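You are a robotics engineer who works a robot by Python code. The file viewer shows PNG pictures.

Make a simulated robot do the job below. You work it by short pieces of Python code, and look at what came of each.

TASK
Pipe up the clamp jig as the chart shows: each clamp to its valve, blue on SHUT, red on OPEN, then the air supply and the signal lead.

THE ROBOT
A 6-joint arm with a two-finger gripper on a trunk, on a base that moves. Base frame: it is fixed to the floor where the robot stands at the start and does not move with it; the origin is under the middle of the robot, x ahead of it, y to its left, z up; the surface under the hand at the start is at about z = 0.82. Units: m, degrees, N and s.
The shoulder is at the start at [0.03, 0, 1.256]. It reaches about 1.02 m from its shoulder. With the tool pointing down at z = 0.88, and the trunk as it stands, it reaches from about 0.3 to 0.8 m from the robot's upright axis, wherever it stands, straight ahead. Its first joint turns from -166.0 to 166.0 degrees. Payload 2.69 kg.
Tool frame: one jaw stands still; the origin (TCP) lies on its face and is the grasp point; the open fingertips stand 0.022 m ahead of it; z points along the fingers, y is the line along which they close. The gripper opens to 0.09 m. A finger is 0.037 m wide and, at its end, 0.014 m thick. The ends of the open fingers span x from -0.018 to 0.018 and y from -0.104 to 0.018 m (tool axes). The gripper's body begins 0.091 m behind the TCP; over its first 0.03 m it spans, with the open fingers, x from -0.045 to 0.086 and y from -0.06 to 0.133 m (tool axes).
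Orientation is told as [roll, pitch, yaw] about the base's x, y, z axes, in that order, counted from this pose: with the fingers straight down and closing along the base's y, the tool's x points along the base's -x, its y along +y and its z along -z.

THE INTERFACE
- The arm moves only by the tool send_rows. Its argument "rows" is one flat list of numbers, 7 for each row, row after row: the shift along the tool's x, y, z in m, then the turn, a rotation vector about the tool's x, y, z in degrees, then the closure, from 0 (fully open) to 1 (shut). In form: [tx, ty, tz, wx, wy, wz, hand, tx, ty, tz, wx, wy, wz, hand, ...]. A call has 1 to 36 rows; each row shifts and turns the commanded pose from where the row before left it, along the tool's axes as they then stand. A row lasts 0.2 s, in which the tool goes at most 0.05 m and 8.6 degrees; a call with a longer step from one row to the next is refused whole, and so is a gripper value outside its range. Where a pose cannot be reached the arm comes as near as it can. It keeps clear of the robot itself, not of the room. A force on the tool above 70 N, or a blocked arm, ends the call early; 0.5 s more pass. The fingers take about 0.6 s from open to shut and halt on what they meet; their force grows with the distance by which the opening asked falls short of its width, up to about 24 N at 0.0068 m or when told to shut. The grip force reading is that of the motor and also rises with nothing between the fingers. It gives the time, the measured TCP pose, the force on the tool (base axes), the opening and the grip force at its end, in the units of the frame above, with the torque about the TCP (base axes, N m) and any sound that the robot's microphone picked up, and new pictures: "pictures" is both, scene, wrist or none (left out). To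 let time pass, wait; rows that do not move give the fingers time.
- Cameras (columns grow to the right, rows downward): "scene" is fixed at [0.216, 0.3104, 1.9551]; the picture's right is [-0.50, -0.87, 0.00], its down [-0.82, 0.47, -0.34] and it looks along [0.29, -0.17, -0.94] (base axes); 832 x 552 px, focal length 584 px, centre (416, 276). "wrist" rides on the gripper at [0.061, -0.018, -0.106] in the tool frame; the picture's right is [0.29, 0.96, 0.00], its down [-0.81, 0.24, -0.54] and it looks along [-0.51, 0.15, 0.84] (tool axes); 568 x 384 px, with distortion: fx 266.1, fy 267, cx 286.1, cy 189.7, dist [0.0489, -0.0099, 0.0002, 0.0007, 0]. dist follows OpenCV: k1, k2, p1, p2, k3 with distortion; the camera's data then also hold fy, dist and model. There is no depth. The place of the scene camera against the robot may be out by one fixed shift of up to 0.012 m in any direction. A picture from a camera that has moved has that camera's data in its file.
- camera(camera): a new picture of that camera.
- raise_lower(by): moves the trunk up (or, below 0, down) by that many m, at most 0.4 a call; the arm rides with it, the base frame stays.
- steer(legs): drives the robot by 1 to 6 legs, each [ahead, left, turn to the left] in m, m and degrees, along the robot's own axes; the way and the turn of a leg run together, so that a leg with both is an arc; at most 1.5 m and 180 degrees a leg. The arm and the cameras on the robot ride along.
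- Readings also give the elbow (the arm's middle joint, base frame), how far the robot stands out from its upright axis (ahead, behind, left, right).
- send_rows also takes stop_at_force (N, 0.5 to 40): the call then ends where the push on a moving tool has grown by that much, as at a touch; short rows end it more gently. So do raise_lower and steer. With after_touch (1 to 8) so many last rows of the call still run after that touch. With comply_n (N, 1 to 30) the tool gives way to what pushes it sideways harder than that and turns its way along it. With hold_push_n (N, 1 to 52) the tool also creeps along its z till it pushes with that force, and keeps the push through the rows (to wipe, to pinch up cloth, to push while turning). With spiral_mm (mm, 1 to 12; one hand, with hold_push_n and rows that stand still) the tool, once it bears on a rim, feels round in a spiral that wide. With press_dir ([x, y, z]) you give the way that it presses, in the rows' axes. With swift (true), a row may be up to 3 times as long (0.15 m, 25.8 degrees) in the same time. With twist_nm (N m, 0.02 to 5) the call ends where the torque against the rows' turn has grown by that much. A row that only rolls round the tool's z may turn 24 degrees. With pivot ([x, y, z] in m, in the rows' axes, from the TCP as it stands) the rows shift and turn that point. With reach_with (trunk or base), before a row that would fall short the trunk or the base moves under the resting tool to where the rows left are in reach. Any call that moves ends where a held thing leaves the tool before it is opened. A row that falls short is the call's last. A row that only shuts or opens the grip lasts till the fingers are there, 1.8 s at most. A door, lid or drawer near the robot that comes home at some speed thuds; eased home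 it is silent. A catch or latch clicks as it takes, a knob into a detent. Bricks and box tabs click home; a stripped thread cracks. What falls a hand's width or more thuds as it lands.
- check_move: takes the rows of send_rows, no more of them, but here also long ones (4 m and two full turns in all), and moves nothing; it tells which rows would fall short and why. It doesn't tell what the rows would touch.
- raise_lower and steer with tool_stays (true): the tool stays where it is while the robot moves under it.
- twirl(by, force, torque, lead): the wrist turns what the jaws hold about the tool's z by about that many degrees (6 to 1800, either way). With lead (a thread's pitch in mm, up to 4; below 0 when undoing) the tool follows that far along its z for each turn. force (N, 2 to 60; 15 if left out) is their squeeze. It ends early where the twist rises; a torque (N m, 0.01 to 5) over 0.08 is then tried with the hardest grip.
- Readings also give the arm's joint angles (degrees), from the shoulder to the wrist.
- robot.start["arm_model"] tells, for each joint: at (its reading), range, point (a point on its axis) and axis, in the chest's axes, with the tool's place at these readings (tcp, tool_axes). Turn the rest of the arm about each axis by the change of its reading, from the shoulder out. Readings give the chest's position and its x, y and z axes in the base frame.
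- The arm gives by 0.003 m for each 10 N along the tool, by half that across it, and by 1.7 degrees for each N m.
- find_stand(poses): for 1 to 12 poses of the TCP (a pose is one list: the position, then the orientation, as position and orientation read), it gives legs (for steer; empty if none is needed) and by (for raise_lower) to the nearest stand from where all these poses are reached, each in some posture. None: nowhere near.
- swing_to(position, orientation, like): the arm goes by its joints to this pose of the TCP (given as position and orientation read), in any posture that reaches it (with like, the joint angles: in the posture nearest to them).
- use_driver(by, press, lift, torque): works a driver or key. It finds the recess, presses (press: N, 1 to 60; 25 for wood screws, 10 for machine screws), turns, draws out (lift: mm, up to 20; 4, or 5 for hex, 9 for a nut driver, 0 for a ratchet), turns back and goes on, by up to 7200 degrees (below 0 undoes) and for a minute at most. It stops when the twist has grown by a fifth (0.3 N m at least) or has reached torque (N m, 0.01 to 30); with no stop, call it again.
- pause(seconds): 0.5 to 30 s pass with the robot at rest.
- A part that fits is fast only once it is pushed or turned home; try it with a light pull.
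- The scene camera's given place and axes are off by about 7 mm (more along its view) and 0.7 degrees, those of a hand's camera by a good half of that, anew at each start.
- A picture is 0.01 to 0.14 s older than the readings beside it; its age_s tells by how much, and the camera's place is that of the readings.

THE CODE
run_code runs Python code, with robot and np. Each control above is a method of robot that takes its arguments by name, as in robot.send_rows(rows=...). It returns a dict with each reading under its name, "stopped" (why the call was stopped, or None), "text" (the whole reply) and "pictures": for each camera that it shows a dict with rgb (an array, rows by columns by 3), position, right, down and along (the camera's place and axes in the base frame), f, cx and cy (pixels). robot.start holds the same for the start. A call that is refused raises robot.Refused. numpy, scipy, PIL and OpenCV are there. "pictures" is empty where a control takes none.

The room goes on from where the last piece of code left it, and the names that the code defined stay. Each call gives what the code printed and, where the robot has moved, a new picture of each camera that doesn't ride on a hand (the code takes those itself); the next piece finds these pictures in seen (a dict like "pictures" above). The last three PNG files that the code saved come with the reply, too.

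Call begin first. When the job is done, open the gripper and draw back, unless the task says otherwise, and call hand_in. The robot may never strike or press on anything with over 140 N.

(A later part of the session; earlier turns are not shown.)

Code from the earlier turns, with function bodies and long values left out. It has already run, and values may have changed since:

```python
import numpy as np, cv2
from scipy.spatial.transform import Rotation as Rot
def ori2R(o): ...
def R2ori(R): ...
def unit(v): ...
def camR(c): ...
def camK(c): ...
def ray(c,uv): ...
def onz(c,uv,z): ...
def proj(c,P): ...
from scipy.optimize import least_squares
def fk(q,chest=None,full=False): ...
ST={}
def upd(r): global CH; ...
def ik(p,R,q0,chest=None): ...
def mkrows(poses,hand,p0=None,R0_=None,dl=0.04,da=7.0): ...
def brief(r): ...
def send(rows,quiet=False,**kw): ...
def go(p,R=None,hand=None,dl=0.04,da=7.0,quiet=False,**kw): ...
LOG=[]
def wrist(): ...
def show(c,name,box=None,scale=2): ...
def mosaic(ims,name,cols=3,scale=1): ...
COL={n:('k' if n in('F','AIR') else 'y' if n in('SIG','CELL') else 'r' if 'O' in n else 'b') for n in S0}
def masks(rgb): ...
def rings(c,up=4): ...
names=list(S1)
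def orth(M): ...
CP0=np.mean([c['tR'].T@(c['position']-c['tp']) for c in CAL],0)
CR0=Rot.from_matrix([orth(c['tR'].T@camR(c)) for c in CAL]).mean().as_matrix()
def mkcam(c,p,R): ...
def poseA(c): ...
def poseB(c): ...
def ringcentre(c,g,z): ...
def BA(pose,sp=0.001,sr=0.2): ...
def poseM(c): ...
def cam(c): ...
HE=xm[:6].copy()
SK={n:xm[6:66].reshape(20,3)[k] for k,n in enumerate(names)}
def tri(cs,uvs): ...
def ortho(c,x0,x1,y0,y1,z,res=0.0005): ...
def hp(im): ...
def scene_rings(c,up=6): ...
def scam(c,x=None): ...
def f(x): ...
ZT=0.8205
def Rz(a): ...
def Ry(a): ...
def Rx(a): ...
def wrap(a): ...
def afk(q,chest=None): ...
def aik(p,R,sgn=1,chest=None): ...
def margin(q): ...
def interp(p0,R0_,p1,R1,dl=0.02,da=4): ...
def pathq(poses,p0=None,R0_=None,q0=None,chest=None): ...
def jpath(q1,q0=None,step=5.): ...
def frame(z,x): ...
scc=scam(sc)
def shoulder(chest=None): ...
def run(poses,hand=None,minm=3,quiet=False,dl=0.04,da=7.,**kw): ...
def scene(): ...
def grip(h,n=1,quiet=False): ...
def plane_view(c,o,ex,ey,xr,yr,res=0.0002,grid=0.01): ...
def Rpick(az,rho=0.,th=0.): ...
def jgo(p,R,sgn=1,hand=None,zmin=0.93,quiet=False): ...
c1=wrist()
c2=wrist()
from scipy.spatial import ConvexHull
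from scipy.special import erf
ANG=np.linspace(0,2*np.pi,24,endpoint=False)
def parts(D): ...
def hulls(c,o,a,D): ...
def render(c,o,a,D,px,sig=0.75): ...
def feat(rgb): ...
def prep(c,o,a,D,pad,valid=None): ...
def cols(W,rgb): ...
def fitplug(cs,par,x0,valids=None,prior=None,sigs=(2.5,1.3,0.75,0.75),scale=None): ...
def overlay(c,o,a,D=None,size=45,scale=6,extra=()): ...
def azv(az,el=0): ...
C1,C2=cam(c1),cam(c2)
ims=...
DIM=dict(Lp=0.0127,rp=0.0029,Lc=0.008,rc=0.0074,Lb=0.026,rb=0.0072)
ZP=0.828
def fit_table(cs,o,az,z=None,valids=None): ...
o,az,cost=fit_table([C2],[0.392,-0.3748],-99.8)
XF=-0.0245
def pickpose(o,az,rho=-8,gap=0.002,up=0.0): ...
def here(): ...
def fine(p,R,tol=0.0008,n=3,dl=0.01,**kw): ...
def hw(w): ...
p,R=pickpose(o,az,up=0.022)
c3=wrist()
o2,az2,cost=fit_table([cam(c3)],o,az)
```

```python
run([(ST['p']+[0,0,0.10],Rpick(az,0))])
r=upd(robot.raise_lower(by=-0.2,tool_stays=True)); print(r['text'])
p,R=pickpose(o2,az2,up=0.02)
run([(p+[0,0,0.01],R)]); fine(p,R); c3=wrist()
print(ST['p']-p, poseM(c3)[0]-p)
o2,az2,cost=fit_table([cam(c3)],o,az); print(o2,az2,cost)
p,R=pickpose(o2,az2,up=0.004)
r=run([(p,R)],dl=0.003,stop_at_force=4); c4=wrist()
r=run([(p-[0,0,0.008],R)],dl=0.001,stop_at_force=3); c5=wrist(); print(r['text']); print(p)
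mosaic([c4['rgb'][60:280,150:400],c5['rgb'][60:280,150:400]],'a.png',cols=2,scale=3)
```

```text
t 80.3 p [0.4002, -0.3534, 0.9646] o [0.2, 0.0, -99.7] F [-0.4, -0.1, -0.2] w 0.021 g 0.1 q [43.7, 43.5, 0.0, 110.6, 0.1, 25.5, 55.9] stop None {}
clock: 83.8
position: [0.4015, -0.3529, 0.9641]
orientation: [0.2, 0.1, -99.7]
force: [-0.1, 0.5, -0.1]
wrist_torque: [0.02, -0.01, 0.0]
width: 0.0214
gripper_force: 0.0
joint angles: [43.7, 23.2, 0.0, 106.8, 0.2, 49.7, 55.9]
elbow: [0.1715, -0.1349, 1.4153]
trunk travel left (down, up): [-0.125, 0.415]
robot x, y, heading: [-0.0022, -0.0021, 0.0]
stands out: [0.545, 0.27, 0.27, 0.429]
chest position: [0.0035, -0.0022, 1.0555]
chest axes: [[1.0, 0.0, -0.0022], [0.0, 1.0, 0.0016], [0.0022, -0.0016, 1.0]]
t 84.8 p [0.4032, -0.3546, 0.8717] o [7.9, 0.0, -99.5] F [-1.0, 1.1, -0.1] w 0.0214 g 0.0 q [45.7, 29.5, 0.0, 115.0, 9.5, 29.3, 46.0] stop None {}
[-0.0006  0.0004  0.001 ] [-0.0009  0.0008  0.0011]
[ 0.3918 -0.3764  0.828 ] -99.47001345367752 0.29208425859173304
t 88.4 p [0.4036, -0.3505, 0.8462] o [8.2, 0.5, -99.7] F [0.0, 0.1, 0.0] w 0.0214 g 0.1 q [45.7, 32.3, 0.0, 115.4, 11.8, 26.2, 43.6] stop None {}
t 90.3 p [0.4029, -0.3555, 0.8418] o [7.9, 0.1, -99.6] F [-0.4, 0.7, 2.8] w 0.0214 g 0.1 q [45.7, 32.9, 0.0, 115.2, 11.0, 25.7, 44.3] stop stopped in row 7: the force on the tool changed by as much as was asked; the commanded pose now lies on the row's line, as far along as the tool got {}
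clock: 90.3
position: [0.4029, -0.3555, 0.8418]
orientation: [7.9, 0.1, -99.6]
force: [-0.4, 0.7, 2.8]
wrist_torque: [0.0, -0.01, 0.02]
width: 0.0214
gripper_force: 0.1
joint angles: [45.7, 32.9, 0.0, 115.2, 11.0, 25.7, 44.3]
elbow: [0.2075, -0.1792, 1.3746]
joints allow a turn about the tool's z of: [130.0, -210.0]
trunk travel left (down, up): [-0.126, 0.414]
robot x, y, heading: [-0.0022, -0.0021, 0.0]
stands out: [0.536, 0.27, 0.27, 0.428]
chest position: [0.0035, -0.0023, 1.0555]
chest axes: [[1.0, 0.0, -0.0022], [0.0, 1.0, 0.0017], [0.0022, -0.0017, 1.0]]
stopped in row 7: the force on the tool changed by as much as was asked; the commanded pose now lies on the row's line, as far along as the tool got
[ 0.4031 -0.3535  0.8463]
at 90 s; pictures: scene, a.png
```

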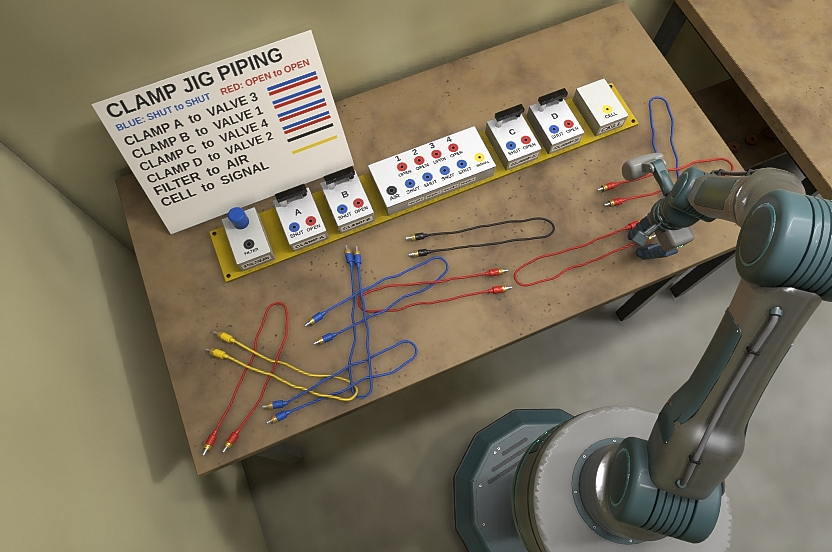

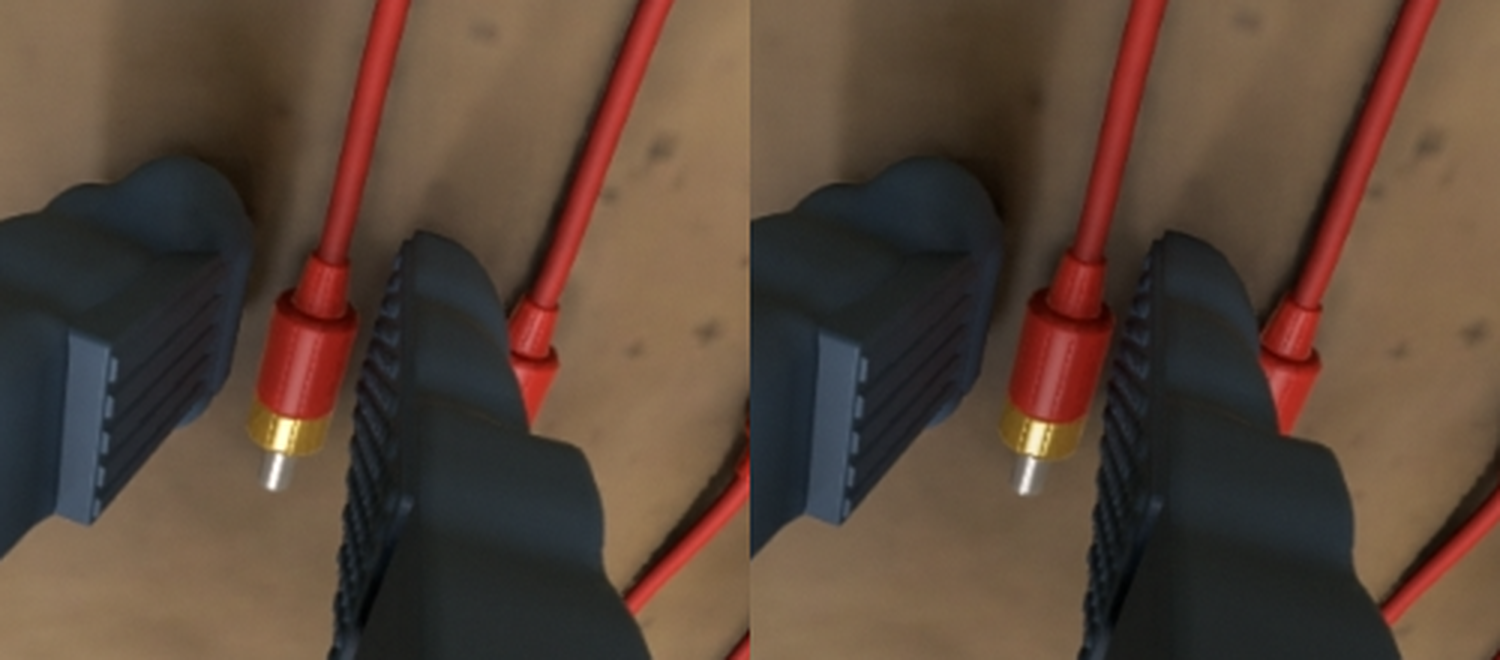

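```python
def rel(d,hand=None,n=1,rot=None,quiet=False,**kw):
    d=ST['R'].T@np.array(d,float)/n
    return send([list(d)+[0,0,0]+[ST['hand'] if hand is None else hand]]*n,quiet=quiet,**kw)
rel([0,0,0.0005])
grip(1.0,2); c6=wrist()
rel([0,0,0.02],n=4); c7=wrist()
rel([0,0,0.04],n=4); c8=wrist()
mosaic([c['rgb'][60:280,150:400] for c in (c6,c7,c8)],'a.png',cols=3,scale=2.2)
```

```text
t 90.8 p [0.4028, -0.356, 0.8422] o [7.9, 0.1, -99.6] F [0.5, 0.3, -0.3] w 0.0214 g 0.0 q [45.8, 32.8, 0.0, 115.2, 10.9, 25.8, 44.3] stop None {}
t 91.7 p [0.4022, -0.3541, 0.8424] o [8.2, -0.1, -99.7] F [-0.3, -0.2, 0.1] w 0.0109 g 23.9 q [45.8, 32.6, 0.0, 115.7, 11.5, 25.2, 43.7] stop None {}
t 92.9 p [0.4019, -0.3538, 0.8618] o [8.3, 0.0, -99.6] F [-0.3, -0.6, -0.2] w 0.0109 g 24.0 q [45.8, 30.4, 0.0, 115.5, 10.6, 27.5, 44.6] stop None {}
t 94.1 p [0.4023, -0.3558, 0.9027] o [8.3, -0.1, -99.6] F [0.4, -0.3, 0.2] w 0.0109 g 23.9 q [45.9, 26.2, 0.0, 114.2, 9.0, 33.0, 46.5] stop None {}
at 94 s; pictures: scene, a.png
```

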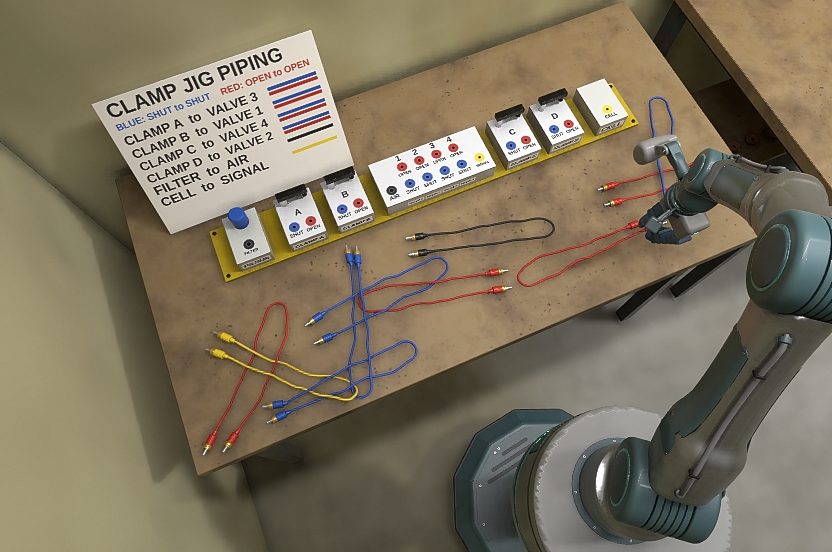

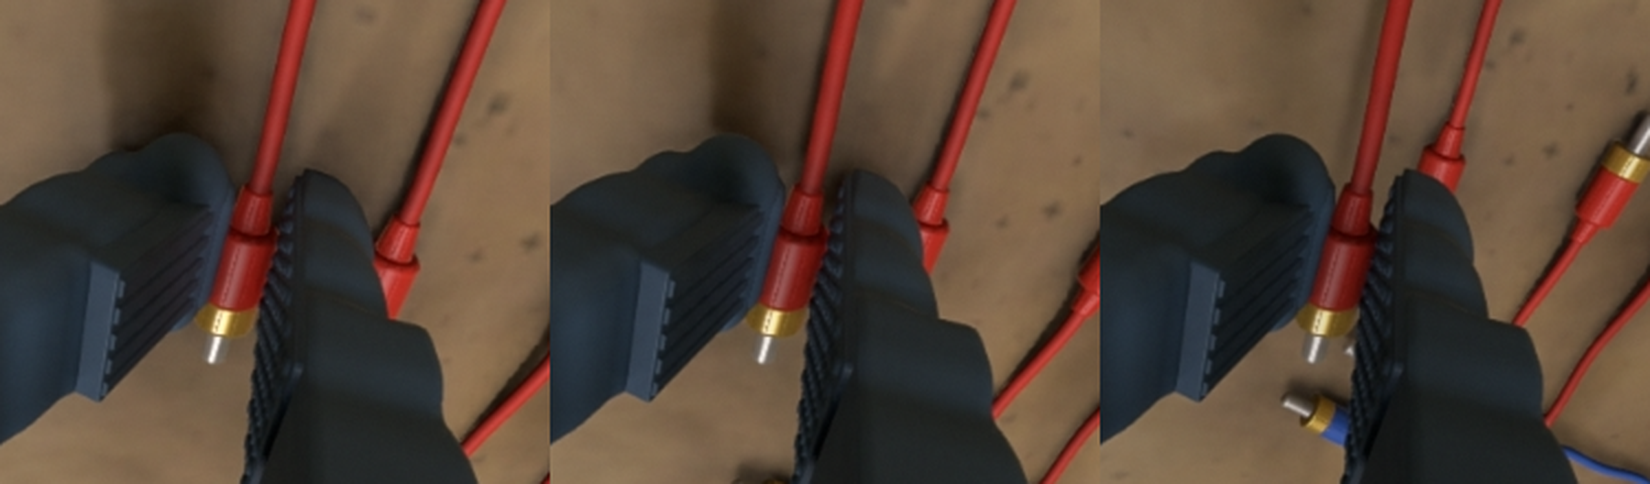

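```python
from scipy.spatial import cKDTree
def tcam(c): return mkcam(c,CP0+HE[:3],Rot.from_rotvec(HE[3:6]).as_matrix()@CR0)
def fitplug(cs,par,x0,valids=None,prior=None,sigs=(2.5,1.3,0.75,0.75)):
    x=np.array(x0,float); valids=valids or [None]*len(cs)
    for sig in sigs:
        o,a,D=par(x); data=[]
        for c,vm in zip(cs,valids):
            px,rgb=prep(c,o,a,D,3+2*sig,vm); C=cols(render(c,o,a,D,px,0.5),rgb)
            sd=np.min([(px@h.equations[:,:2].T+h.equations[:,2]).max(1) for h,l in hulls(c,o,a,D)],0)
            out=sd>1.0+1.8*sig
            dd,ii=cKDTree(px[out]).query(px,k=8); BG=np.median(rgb[out][ii],1)
            if sig>0.8:
                bl=cv2.GaussianBlur(c['rgb'].astype(np.float32),(0,0),np.sqrt(sig**2-0.56)); rgb=bl[px[:,1].astype(int),px[:,0].astype(int)]
            data.append((c,px,feat(rgb),C,BG))
        def f(x):
            o,a,D=par(x); r=[]
            for c,px,F,C,BG in data:
                W=render(c,o,a,D,px,sig); r.append((feat(W[:,1:]@C[1:]+W[:,:1]*BG)-F).ravel()/0.05)
            if prior is not None: r.append(prior(x))
            return np.concatenate(r)
        s=least_squares(lambda d:f(x+d),np.zeros(len(x)),loss='soft_l1',max_nfev=12,jac=lambda d:np.stack([(f(x+d+0.02*e)-f(x+d-0.02*e))/0.04 for e in np.eye(len(x))],1))
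        x=x+s.x
    return x,s.cost/len(s.fun)
def hpar(x): return x[:3]/1000,unit([-1,np.tan(np.radians(x[3])),np.tan(np.radians(x[4]))]),DIM
def fit_hand(cs,x0=(-24.5,-7,13.5,0,0),w=(0.3,0.1,0.3,0.3,0.3)):
    x0=np.array(x0,float)
    return fitplug([tcam(c) for c in cs],hpar,x0,prior=lambda x:(x-x0)*np.array(w))
ims=[]
for c in (c6,c7,c8):
    x,cost=fit_hand([c]); print(x.round(2),cost); ims.append(overlay(tcam(c),*hpar(x)))
mosaic(ims,'a.png')
pm,Rm=poseM(c6); print('expected from table fit',Rm.T@(o2-pm),Rm.T@azv(az2))
def wik(p,w,q0):
    q=np.array(q0,float).copy(); q[4:]=w
    for i in range(20):
        e=p-afk(q)[0]
        if np.linalg.norm(e)<1e-5: return q
        J=np.stack([(afk(q+np.eye(7)[k]*0.01)[0]-afk(q)[0])/0.01 for k in (0,1,3)],1)
        q[[0,1,3]]+=np.clip(np.linalg.solve(J,e),-15,15)
    return None
def wpath(p1,R1,via=(),step=5.,sgn=1,dl=0.03,lift=0.):
    q0=aik(ST['p'],ST['R'],np.sign(ST['q'][5])); q1=aik(np.array(p1,float),R1,sgn)
    if margin(q1)<1.5: raise RuntimeError(f'bad target {q1}')
    pts=np.array([ST['p']]+list(via)+[p1],float); s=np.r_[0,np.cumsum(np.linalg.norm(np.diff(pts,axis=0),axis=1)+1e-6)]
    n=int(max(np.abs(q1-q0)[4:].max()/step,s[-1]/dl))+1; q=q0; P=[]; Q=[]
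    for t in np.arange(1,n+1)/n:
        p=np.array([np.interp(t*s[-1],s,pts[:,k]) for k in range(3)])+[0,0,lift*np.sin(np.pi*t)]
        q=wik(p,(q0+(q1-q0)*t)[4:],q)
        if q is None: raise RuntimeError(f'unreachable at {p}')
        P.append(afk(q)[:2]); Q.append(q)
    P[-1]=(np.array(p1,float),R1)
    return P,np.array(Q)
JH=-7.7
def inspose(sock,hgt,delta,xh):
    o,a,_=hpar(np.array(xh,float))
    R=frame(azv(JH+delta),[0,0,1])
    ax=np.cross(R@a,[0,0,-1]); R=Rot.from_rotvec(ax/max(np.linalg.norm(ax),1e-9)*np.arcsin(np.linalg.norm(ax))).as_matrix()@R
    return np.array(sock)+[0,0,hgt]-R@o,R
XH=x
p,R=inspose(SK['O4'],0.05,-16,XH); print(p,aik(p,R).round(0))
P,Q=wpath(p+[-0.12,0.04,0.08],R); print(Q[::4].round(0))
```

```text
[-37.44  -3.3   35.21  -0.06  -3.14] 0.5878190026602658
[-36.69  -3.35  37.92  -0.57  -3.05] 0.5897418283805433
[-38.68  -3.23  39.77  -0.22  -2.48] 0.5882959168839916
expected from table fit [-0.0237 -0.0079  0.0135] [-1.      0.0029  0.0022]
[ 0.7302 -0.1046  0.9592] [   1.   48.    0.  114. -156.   76.   -7.]
[[  43.   25.    0.  114.    4.   35.   45.]
 [  32.   25.    0.  112.  -16.   41.   38.]
 [  21.   25.    0.  113.  -36.   47.   32.]
 [   9.   25.    0.  116.  -56.   53.   25.]
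 [  -0.   26.    0.  120.  -76.   59.   18.]
 [  -6.   27.    0.  127.  -96.   65.   12.]
 [  -9.   28.    0.  132. -115.   70.    5.]
 [  -8.   29.    0.  136. -135.   76.   -2.]]
at 94 s; pictures: a.png
```

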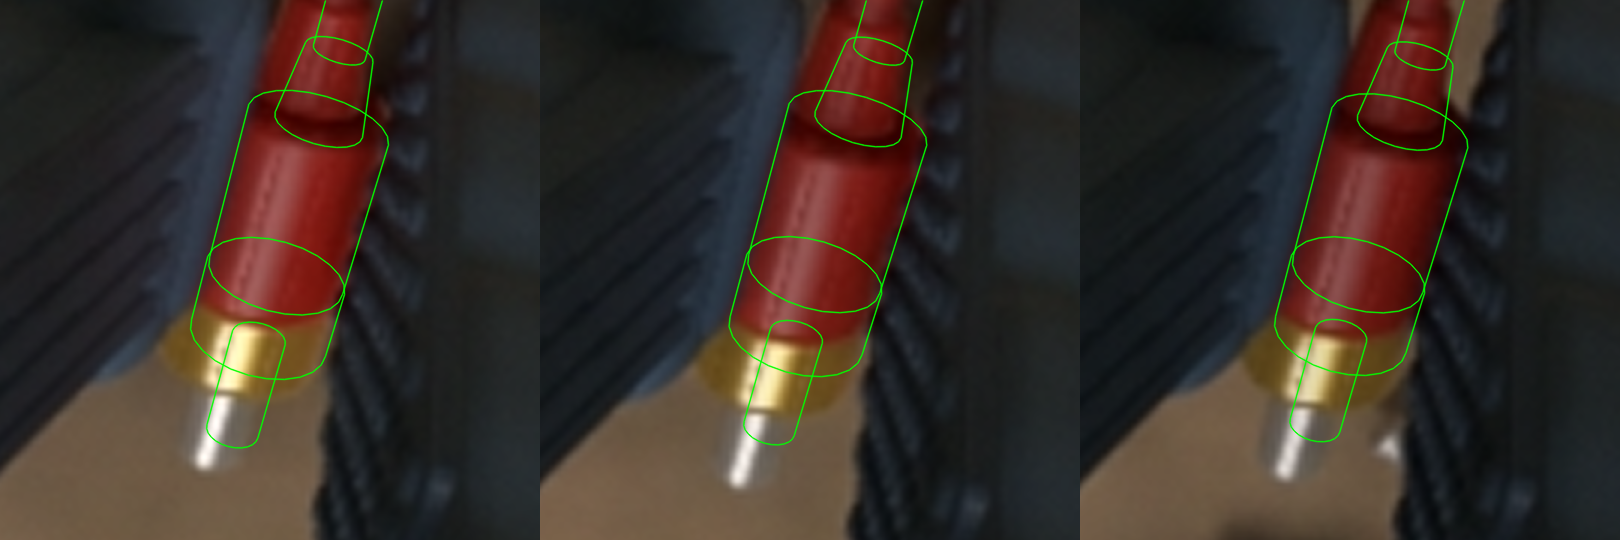

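```python
f=np.mean([c['rgb'].astype(float) for c in (c6,c7,c8)],0)
FM=((f[...,2]>f[...,0]-6)&(f.max(2)<130))
FM=cv2.morphologyEx(FM.astype(np.uint8),cv2.MORPH_OPEN,np.ones((3,3),np.uint8))
VALID=~(cv2.dilate(FM,np.ones((3,3),np.uint8))>0)
def fit_hand(cs,x0=(-24.0,-7,13.5,0,0),w=(0.3,0.1,2,1,1),sigs=(1.5,0.75,0.75)):
    x0=np.array(x0,float)
    return fitplug([tcam(c) for c in cs],hpar,x0,prior=lambda x:(x-x0)*np.array(w),valids=[VALID]*len(cs),sigs=sigs)
ims=[]
for c in (c6,c7,c8):
    x,cost=fit_hand([c]); print(x.round(2),cost); 
    cc=tcam(c); cc['rgb']=(c['rgb']*np.where(VALID,1,0.4)[...,None]).astype(np.uint8); ims.append(overlay(cc,*hpar(x)))
    print(fit_hand([c],w=(0.1,0.1,0.1,0.1,0.1))[0].round(2))
mosaic(ims,'a.png')
```

```text
[-23.68  -6.16  14.01   0.32   0.21] 0.565912495943967
[-23.84  -6.14  14.22   0.33   0.15]
[-22.78  -6.61  12.98  -0.91   0.8 ] 0.5566991108960717
[-22.68  -6.63  12.87  -0.93   0.96]
[-23.01  -6.34  13.31   0.02   1.07] 0.5446755169268283
[-22.9   -6.36  13.21   0.02   1.3 ]
at 94 s; pictures: a.png
```

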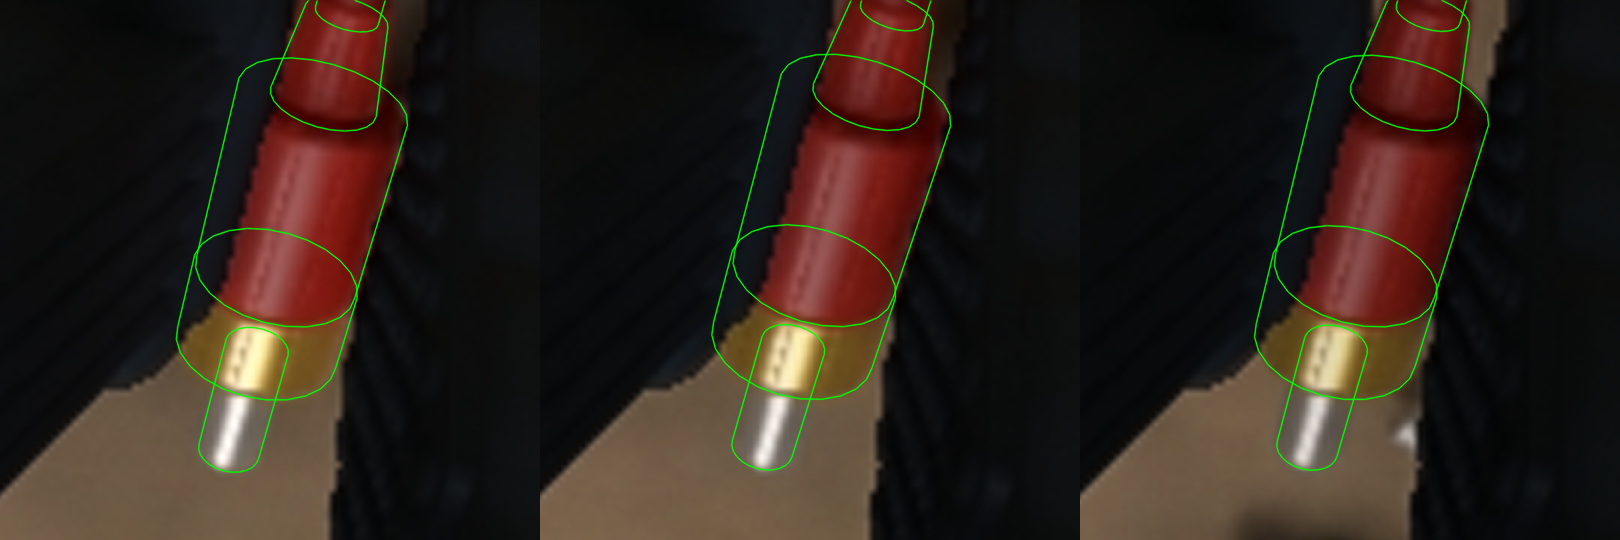

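```python
JU=azv(JH); JV=azv(JH+90); JO=SK['S2'].copy()
def jig(P): P=np.array(P)-JO; return np.stack([P@JU,P@JV,P[...,2]],-1)
def unjig(u,v,z): return JO+u*JU+v*JV+[0,0,z]
for n in names: print(n,(jig(SK[n])*1000).round(1),end='; ')
def boxpts(x,y,z,d=0.012):
    g=[np.linspace(a,b,max(2,int((b-a)/d)+1)) for a,b in (x,y,z)]
    return np.stack(np.meshgrid(*g),-1).reshape(-1,3)
GP=dict(fing=np.r_[boxpts((-.0185,.0185),(0,.02),(-.09,.022)),boxpts((-.0185,.0185),(-.045,-.015),(-.03,.018)),boxpts((-.0185,.0185),(-.065,-.035),(-.09,-.03))],
 body=np.r_[boxpts((-.025,.025),(-.06,.025),(-.14,-.09)),boxpts((-.036,.036),(-.036,.036),(-.2,-.12)),boxpts((-.048,.048),(-.048,.048),(-.28,-.2),0.02)],
 side=np.r_[boxpts((-.045,.03),(.09,.135),(-.14,-.085)),boxpts((-.033,.02),(.10,.13),(-.085,-.068)),boxpts((-.02,.02),(.03,.11),(-.17,-.14))],
 hcam=boxpts((.03,.087),(-.035,.0),(-.145,-.095)))
# obstacle boxes in jig coordinates (u0,u1,v0,v1,ztop)
OB=[(-.026,.075,-.47,.43,0.0),(.045,.09,.15,.43,.05),(.045,.09,-.37,-.17,.045),(.10,.30,.12,.58,.33),(-.037,.095,-.5,.46,-.04)]
def clear(p,R,skip=()):
    best=(9,None)
    for k,G in GP.items():
        if k in skip: continue
        J=jig(p+G@R.T); d=J[:,2].min()+JO[2]-ZT; w='table'
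        for i,(u0,u1,v0,v1,zt) in enumerate(OB):
            e=np.c_[np.maximum(u0-J[:,0],J[:,0]-u1),np.maximum(v0-J[:,1],J[:,1]-v1),J[:,2]-zt]
            dd=(np.linalg.norm(np.maximum(e,0),axis=1)+np.minimum(e.max(1),0)).min()
            if dd<d: d,w=dd,i
        if d<best[0]: best=(round(d,4),(k,w))
    return best
def pclear(P): return min((clear(p,R) for p,R in P),key=lambda t:t[0])
XH=np.array([-23.2,-6.4,13.4,0,0.5])
p,R=inspose(SK['O4'],0.0,-16,XH); print('\nfinal',clear(p,R),clear(p,R,['fing']))
p,R=inspose(SK['O4'],0.05,-16,XH)
run([(ST['p']+[0.02,0.02,0.08],ST['R'])])
P,Q=wpath(p+[-0.10,0.04,0.08],R,via=[[0.5,-0.25,1.02]]); print(pclear(P))
run(P,da=5); c=wrist(); show(c,'a.png')
```

```text
F [ -0.3 394.9  -0.1]; AS [ -0.3 297.7  -0.1]; AO [ -0.3 261.7  -0. ]; BS [ -0.2 192.7  -0.1]; BO [ -0.2 156.8  -0. ]; AIR [-0.1 81.8  0. ]; S1 [-0. 40.  0.]; S2 [0. 0. 0.]; S3 [  0.1 -40.   -0. ]; S4 [  0.1 -80.   -0.1]; O1 [43.8 39.9  0. ]; O2 [43.9 -0.  -0.1]; O3 [ 43.9 -40.   -0. ]; O4 [ 44.  -79.9  -0.1]; SIG [   0.2 -121.8   -0.1]; CS [   0.2 -197.1   -0.3]; CO [   0.2 -233.1   -0.4]; DS [   0.3 -302.3   -0.5]; DO [   0.4 -338.3   -0.5]; CELL [   0.4 -435.4   -0.4]; 
final (np.float64(0.0046), ('fing', 0)) (np.float64(0.0147), ('body', 0))
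t 95.2 p [0.4223, -0.3342, 0.9822] o [8.4, -0.1, -99.8] F [-0.5, 1.0, 0.4] w 0.0109 g 24.1 q [42.5, 19.0, 0.0, 110.7, 6.5, 43.3, 52.7] stop None {}
(np.float64(0.108), ('side', 'table'))
t 109.8 p [0.6547, -0.0762, 1.0256] o [-13.2, 89.1, 143.5] F [0.2, -0.2, -0.3] w 0.0109 g 23.9 q [-2.4, 33.1, 0.0, 129.6, -153.1, 73.7, -7.5] stop None {}
at 110 s; pictures: scene, a.png
```

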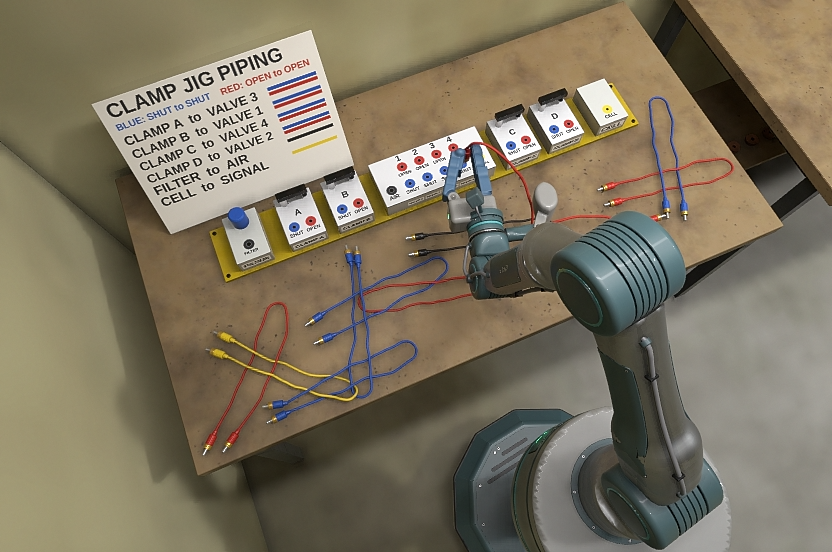

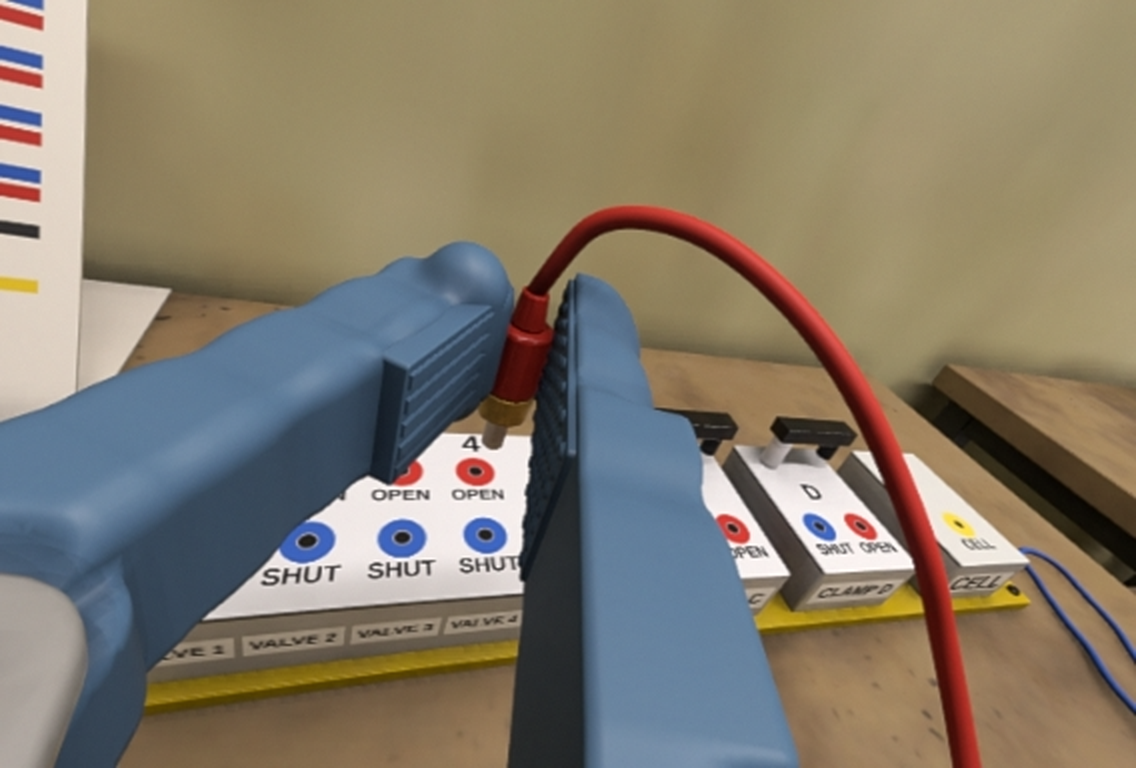

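```python
from scipy.ndimage import map_coordinates
RR=0.01075
def samp(img,uv): return np.stack([map_coordinates(img[...,k],[uv[...,1],uv[...,0]],order=1,mode='nearest') for k in range(3)],-1)
def iscol(v,col):
    R,G,B=v[...,0],v[...,1],v[...,2]
    return dict(r=(R>1.6*G)&(R>1.6*B)&(R>50), b=(B>1.7*R)&(B>1.35*G)&(B>60), y=(R>1.6*B)&(G>1.4*B)&(R>100)&(G>0.75*R), k=(v.max(-1)<90)&(v.max(-1)-v.min(-1)<14))[col]
def localize(c,verbose=True,excl=(),rng=(0.004,0.002,0.0015)):
    c0=cam(c); img=c['rgb'].astype(float); x=np.zeros(6); R0c=camR(c0)
    mk=lambda x:mkcam(c,c0['position']+x[:3]/1000,Rot.from_rotvec(np.radians(x[3:])).as_matrix()@R0c)
    th=np.linspace(0,2*np.pi,48,endpoint=False); dirs=np.c_[np.cos(th),np.sin(th),0*th]
    for rg in rng:
        cc=mk(x); E=[]; used={}
        for n in names:
            if n in excl: continue
            if np.dot(SK[n]-cc['position'],cc['along'])<0.05 or np.linalg.norm(SK[n]-cc['position'])>0.42: continue
            m=proj(cc,SK[n])
            if not(-15<m[0]<583 and -15<m[1]<399): continue
            for d in dirs:
                u0=proj(cc,SK[n]+RR*d); nn=proj(cc,SK[n]+(RR+0.001)*d)-u0; tt=proj(cc,SK[n]+RR*d+0.001*np.cross([0,0,1],d))-u0
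                N=unit([tt[1],-tt[0]]); N=N*np.sign(N@nn); w=max(rg*1000*(N@nn),1.5)+2
                t=np.arange(-w,w+0.01,0.25); uv=u0+t[:,None]*N
                if uv.min()<1 or uv[:,0].max()>566 or uv[:,1].max()>382: continue
                v=samp(img,uv); ch=0 if COL[n]=='b' else 2; g=v[:,ch]; dg=g[4:]-g[:-4]
                ok=iscol(v[:-14],COL[n])&(v[14:].min(1)>0.8*v[14:].max(1))&(v[14:].min(1)>75)
                sc_=np.where(ok,dg[5:-5],-1)
                if not len(sc_) or sc_.max()<12: continue
                k=np.argmax(sc_); lo,hi=g[k],g[k+14]; seg=g[k:k+15]
                pos=t[k]+0.25*(np.clip((hi-seg)/(hi-lo),0,1).sum()-0.5)
                E.append((n,d,u0+pos*N,N)); used[n]=used.get(n,0)+1
        E=[e for e in E if used[e[0]]>=8]
        if len(E)<12: 
            if verbose: print('localize: too few',used)
            return c0,None
        Pn=np.array([SK[e[0]]+RR*e[1] for e in E]); U=np.array([e[2] for e in E]); N=np.array([e[3] for e in E])
        def f(x): return np.r_[(((proj(mk(x[:6]),Pn)-U)*N).sum(1)+x[6])/0.3,x[:3]/0.6,x[3:6]/0.06,x[6]/0.3]
        s=least_squares(f,np.r_[x,0],loss='soft_l1'); x=s.x[:6]
    if verbose: print('loc',s.x.round(2),'rms',(np.std(s.fun[:len(E)])*0.3).round(2),{k:v for k,v in used.items() if v>=8})
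    return mk(x),x
def truepose(cl):
    R=camR(cl)@(Rot.from_rotvec(HE[3:6]).as_matrix()@CR0).T
    return cl['position']-R@(CP0+HE[:3]),R
def circle(P,r): return np.array(P)+r*np.c_[np.cos(ANG),np.sin(ANG),0*ANG]
def state(sock,c=None,refit=True,excl=(),name='a.png'):
    global XH
    c=c or wrist(); cl,x=localize(c,excl=excl); p,R=truepose(cl)
    if refit:
        XH,cost=fit_hand([c],x0=(XH[0],XH[1],ZH,0,0)); print('hand',XH.round(2),round(cost,2))
    o,a,_=hpar(XH); O=p+R@o; A=R@a; tip=O+A*DIM['Lp']
    print('tip-sock (u,v,z) mm',((jig(tip)-jig(SK[sock]))*1000).round(2),'axis',np.degrees([A@JU,A@JV]).round(1))
    ST['ov']=overlay(cl,O,A,size=60,scale=5,extra=[circle(SK[sock],RR),circle(SK[sock],0.003)])
    return tip,A,p,R
ZH=13.4
tip,A,pt,Rt=state('O4',c); o1=ST['ov']
p,R=inspose(SK['O4'],0.045,-16,XH); run([(p,R)],dl=0.02)
tip,A,pt,Rt=state('O4'); o2_=ST['ov']
p,R=inspose(SK['O4'],0.018,-16,XH); run([(p,R)],dl=0.01)
tip,A,pt,Rt=state('O4'); mosaic([o1,o2_,ST['ov']],'a.png',scale=0.9); show(LOG[-1],'b.png',scale=1.5)
```

```text
loc [ 0.61 -0.04 -0.16 -0.05  0.03 -0.03  0.06] rms 0.27 {'S2': 34, 'S3': 48, 'S4': 48, 'O3': 22, 'O4': 48, 'CO': 48, 'DS': 48}
hand [-23.32  -6.54  14.06  -0.92   0.64] 0.24
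tip-sock (u,v,z) mm [-103.32   28.9   116.25] axis [0.1 1.2]
t 111.7 p [0.7525, -0.1206, 0.9392] o [58.6, 88.5, -145.1] F [-0.4, -0.3, 0.4] w 0.0109 g 23.8 q [2.8, 50.6, 0.0, 109.6, -157.8, 71.0, -8.5] stop None {}
loc [ 0.76  0.39 -0.2  -0.    0.02 -0.01  0.28] rms 0.19 {'S3': 48, 'S4': 38, 'O3': 26, 'O4': 48, 'CS': 48, 'CO': 48, 'DS': 48, 'DO': 48}
hand [-23.23  -6.59  14.16  -1.01   1.37] 0.24
tip-sock (u,v,z) mm [ 0.29 -2.01 30.76] axis [ 0.5 -0.4]
t 113.0 p [0.7557, -0.1192, 0.9136] o [37.3, 88.4, -166.5] F [-0.8, 0.4, 1.0] w 0.0109 g 24.1 q [2.6, 53.7, 0.0, 108.1, -157.7, 72.0, -7.7] stop None {}
loc [0.15 0.69 0.7  0.02 0.02 0.01 0.3 ] rms 0.24 {'S3': 48, 'S4': 26, 'O4': 38, 'CS': 48, 'CO': 48, 'DS': 19, 'DO': 22}
hand [-23.1   -6.76  13.57  -1.26  -0.09] 0.29
tip-sock (u,v,z) mm [0.58 0.57 5.67] axis [-1.3  0.6]
at 113 s; pictures: scene, a.png, b.png
```

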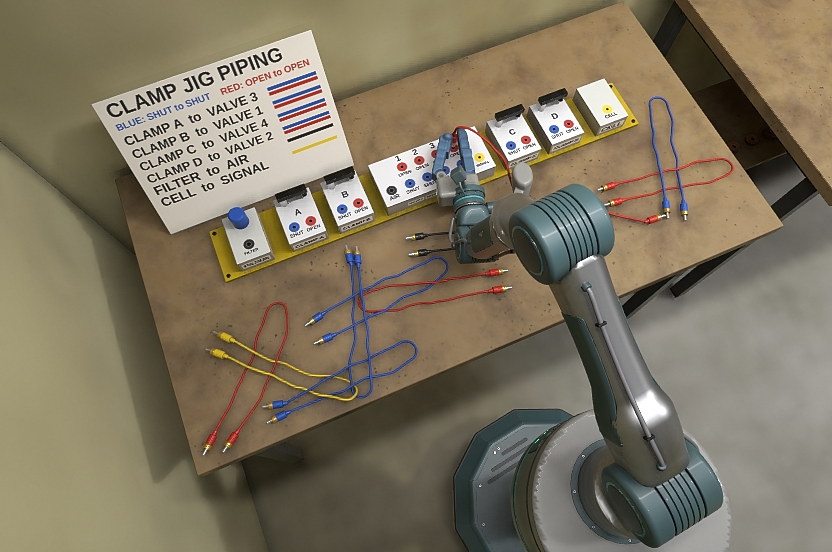

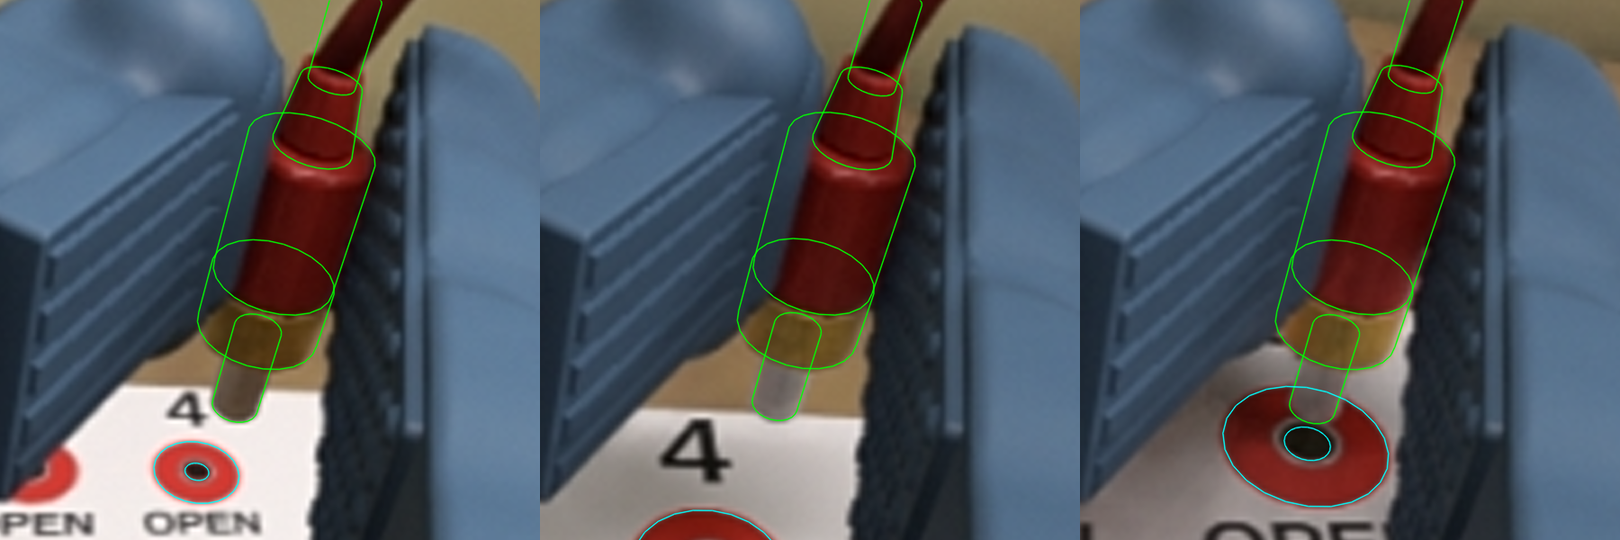

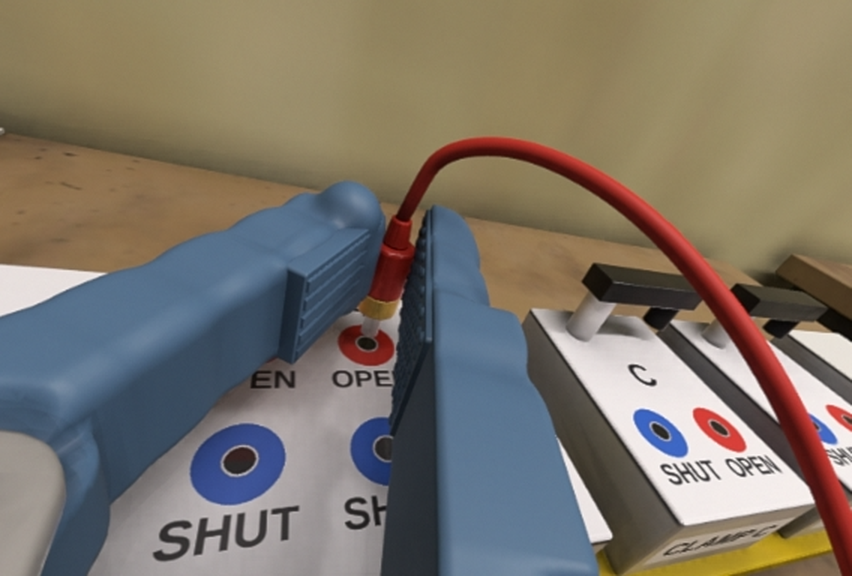

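```python
d=SK['O4']+[0,0,0.002]-tip; rel(d,n=2)
tip,A,pt,Rt=state('O4'); o1=ST['ov']
d=SK['O4']-tip; d[2]=0
if np.linalg.norm(d)>0.0004:
    rel(d); tip,A,pt,Rt=state('O4'); o1=ST['ov']
r=rel([0,0,-0.008],n=8,stop_at_force=4); print(r['text'][-400:])
tip,A,pt,Rt=state('O4',refit=False); mosaic([o1,ST['ov']],'a.png',cols=2)
```

```text
t 113.7 p [0.7548, -0.1197, 0.9125] o [37.3, 88.4, -166.5] F [-0.7, 0.4, 0.4] w 0.0109 g 24.1 q [2.7, 54.0, 0.0, 108.0, -157.8, 72.2, -7.6] stop None {}
loc [ 0.53 -0.06 -1.05 -0.    0.07 -0.06  0.33] rms 0.23 {'S3': 48, 'S4': 25, 'O4': 32, 'CS': 48, 'CO': 48, 'DS': 17, 'DO': 20}
hand [-22.83  -6.87  13.49  -1.38   1.06] 0.31
tip-sock (u,v,z) mm [0.66 0.32 3.39] axis [-0.2  0.4]
t 114.2 p [0.7537, -0.1192, 0.9118] o [36.9, 88.4, -166.6] F [-1.0, 0.0, 0.7] w 0.0109 g 24.0 q [2.7, 54.1, 0.0, 108.1, -157.9, 72.2, -7.6] stop None {}
loc [ 1.44 -0.25 -0.45 -0.04  0.1  -0.14  0.31] rms 0.23 {'S3': 48, 'S4': 26, 'O4': 35, 'CS': 48, 'CO': 48, 'DS': 13, 'DO': 20}
hand [-22.83  -6.88  13.68  -1.38   1.77] 0.3
tip-sock (u,v,z) mm [ 0.73 -0.39  2.84] axis [0.5 0.2]
t 116.5 p [0.7546, -0.1184, 0.9045] o [31.4, 88.5, -172.2] F [1.5, 1.1, -0.3] w 0.0109 g 24.5 q [2.8, 54.9, 0.0, 107.8, -158.1, 72.8, -7.1] stop stopped in row 8: the force on the tool changed by as much as was asked; the commanded pose now lies on the row's line, as far along as the tool got {}
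160.0]
trunk travel left (down, up): [-0.126, 0.414]
robot x, y, heading: [-0.0022, -0.0021, 0.0]
stands out: [0.778, 0.27, 0.27, 0.27]
chest position: [0.0053, 0.0, 1.0571]
chest axes: [[1.0, 0.0, -0.0039], [0.0, 1.0, 0.0001], [0.0039, -0.0001, 1.0]]
stopped in row 8: the force on the tool changed by as much as was asked; the commanded pose now lies on the row's line, as far along as the tool got
loc [ 0.04 -0.53 -0.31 -0.04  0.02 -0.11  0.36] rms 0.23 {'S3': 43, 'S4': 24, 'O4': 20, 'CS': 48, 'CO': 48}
tip-sock (u,v,z) mm [ 0.8   0.17 -3.47] axis [0.6 0.4]
at 116 s; pictures: scene, a.png
```

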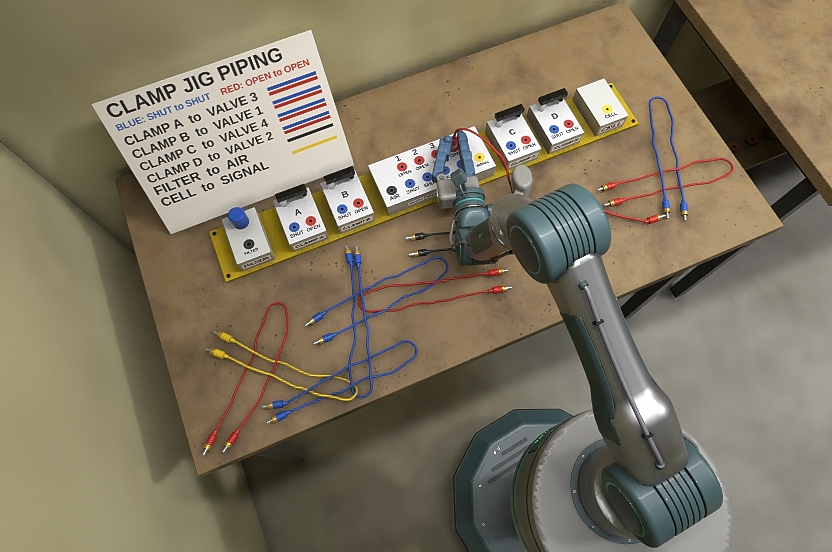

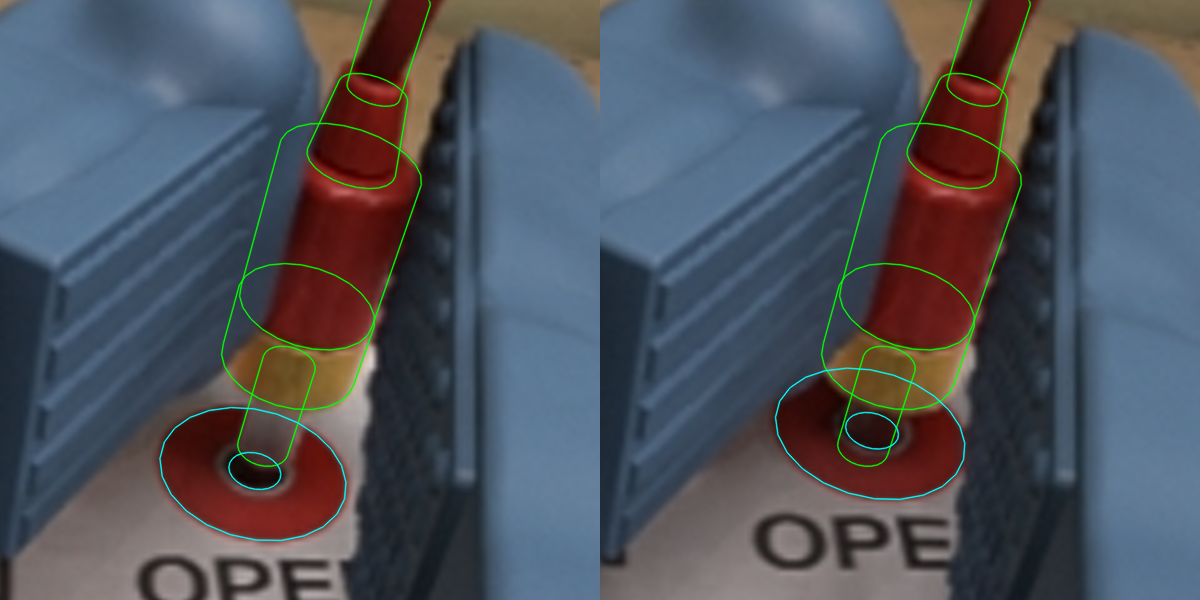

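```python
def line(r):
    extra=[l for l in r['text'].split('\n') if not l.split(':')[0] in ('clock','position','orientation','force','wrist_torque','width','gripper_force','joint angles','elbow',"joints allow a turn about the tool's z of",'trunk travel left (down, up)','robot x, y, heading','stands out','chest position','chest axes')]
    print('t',r['clock'],'p',r['position'],'F',r['force'],'T',r['wrist_torque'],'w',r['width'],extra)
brief=line
ims=[]
for i in range(12):
    d=ST['R'].T@np.array([0,0,-0.001])
    r=send([list(d)+[0,0,0,1]]+[[0,0,0,0,0,0,1]]*3)
    if r['force'][2]>14 or r['stopped']: break
    if i%3==2: tip,A,pt,Rt=state('O4',refit=False); ims.append(ST['ov'])
tip,A,pt,Rt=state('O4',refit=False); ims.append(ST['ov']); mosaic(ims[-3:],'a.png',scale=0.9)
```

```text
t 117.4 p [0.7545, -0.1184, 0.9045] F [1.3, 2.7, 2.3] T [0.05, -0.06, 0.03] w 0.0109 ['mean force: [0.94, 1.33, 1.3]']
t 118.3 p [0.7545, -0.1184, 0.9044] F [1.8, 2.2, 4.5] T [0.07, -0.13, 0.06] w 0.0109 ['mean force: [0.84, 1.29, 4.16]']
t 119.2 p [0.7538, -0.1205, 0.9024] F [1.5, 2.3, 3.5] T [0.12, -0.07, 0.01] w 0.0109 ['mean force: [0.96, 2.18, 3.1]']
loc [ 0.96  1.24  0.39 -0.03  0.08  0.04  0.34] rms 0.25 {'S3': 36, 'S4': 21, 'O4': 16, 'CS': 48, 'CO': 48, 'DS': 11}
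tip-sock (u,v,z) mm [ 0.73  0.21 -5.56] axis [0.8 0.5]
t 120.1 p [0.7539, -0.1206, 0.9021] F [-0.7, 2.8, 5.2] T [0.12, -0.01, 0.07] w 0.0109 ['mean force: [-0.73, 2.5, 4.15]']
t 121.0 p [0.7539, -0.121, 0.9016] F [0.4, 1.8, 5.9] T [0.07, -0.1, 0.06] w 0.0109 ['mean force: [0.35, 1.6, 6.26]']
t 121.9 p [0.7539, -0.121, 0.9013] F [0.7, 1.5, 7.4] T [0.07, -0.11, 0.05] w 0.0109 ['mean force: [0.47, 1.88, 7.21]']
loc [ 0.96  1.22  0.27  0.01  0.02 -0.06  0.33] rms 0.24 {'S3': 34, 'S4': 20, 'O4': 14, 'CS': 48, 'CO': 48, 'DS': 15}
tip-sock (u,v,z) mm [ 0.7   0.25 -6.7 ] axis [0.9 0.5]
t 122.8 p [0.7541, -0.1188, 0.9002] F [1.0, 2.1, 9.4] T [0.05, -0.15, 0.03] w 0.0109 ['mean force: [0.1, 1.73, 8.16]']
t 123.7 p [0.7541, -0.1188, 0.9] F [-0.4, 2.6, 8.4] T [0.08, -0.15, 0.04] w 0.0109 ['mean force: [-0.08, 1.73, 9.32]']
t 124.6 p [0.7552, -0.1197, 0.9003] F [-0.6, 1.4, 10.8] T [0.11, -0.13, -0.03] w 0.0109 ['mean force: [-0.57, 1.47, 10.63]']
loc [ 0.02  0.8  -0.33  0.05  0.06 -0.11  0.32] rms 0.26 {'S3': 33, 'S4': 20, 'O4': 14, 'CS': 48, 'CO': 48, 'DS': 19}
tip-sock (u,v,z) mm [ 0.69  0.29 -7.84] axis [1.1 0.5]
t 125.5 p [0.7551, -0.1196, 0.9001] F [-0.5, 2.0, 10.6] T [0.06, -0.18, 0.02] w 0.0109 ['mean force: [-0.5, 1.63, 11.01]']
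t 126.4 p [0.7555, -0.1196, 0.8971] F [-0.6, 1.3, 8.8] T [0.06, -0.13, 0.04] w 0.0109 ['mean force: [-0.24, 1.82, 9.01]', 'heard: snap']
t 127.3 p [0.7542, -0.1206, 0.8977] F [0.2, 1.2, 8.5] T [0.06, -0.15, 0.03] w 0.0109 ['mean force: [0.0, 1.48, 8.95]']
loc [ 0.49  0.1  -0.44  0.02  0.05 -0.08  0.3 ] rms 0.24 {'S3': 28, 'S4': 17, 'O2': 18, 'O4': 9, 'SIG': 11, 'CS': 48, 'CO': 48, 'DS': 24}
tip-sock (u,v,z) mm [  0.7    0.29 -11.76] axis [1.  0.4]
loc [ 0.49  0.09 -0.44  0.02  0.05 -0.08  0.3 ] rms 0.24 {'S3': 29, 'S4': 19, 'O2': 18, 'O4': 12, 'SIG': 11, 'CS': 48, 'CO': 48, 'DS': 24}
tip-sock (u,v,z) mm [  0.7    0.29 -11.76] axis [1.  0.4]
at 127 s; pictures: scene, a.png
```

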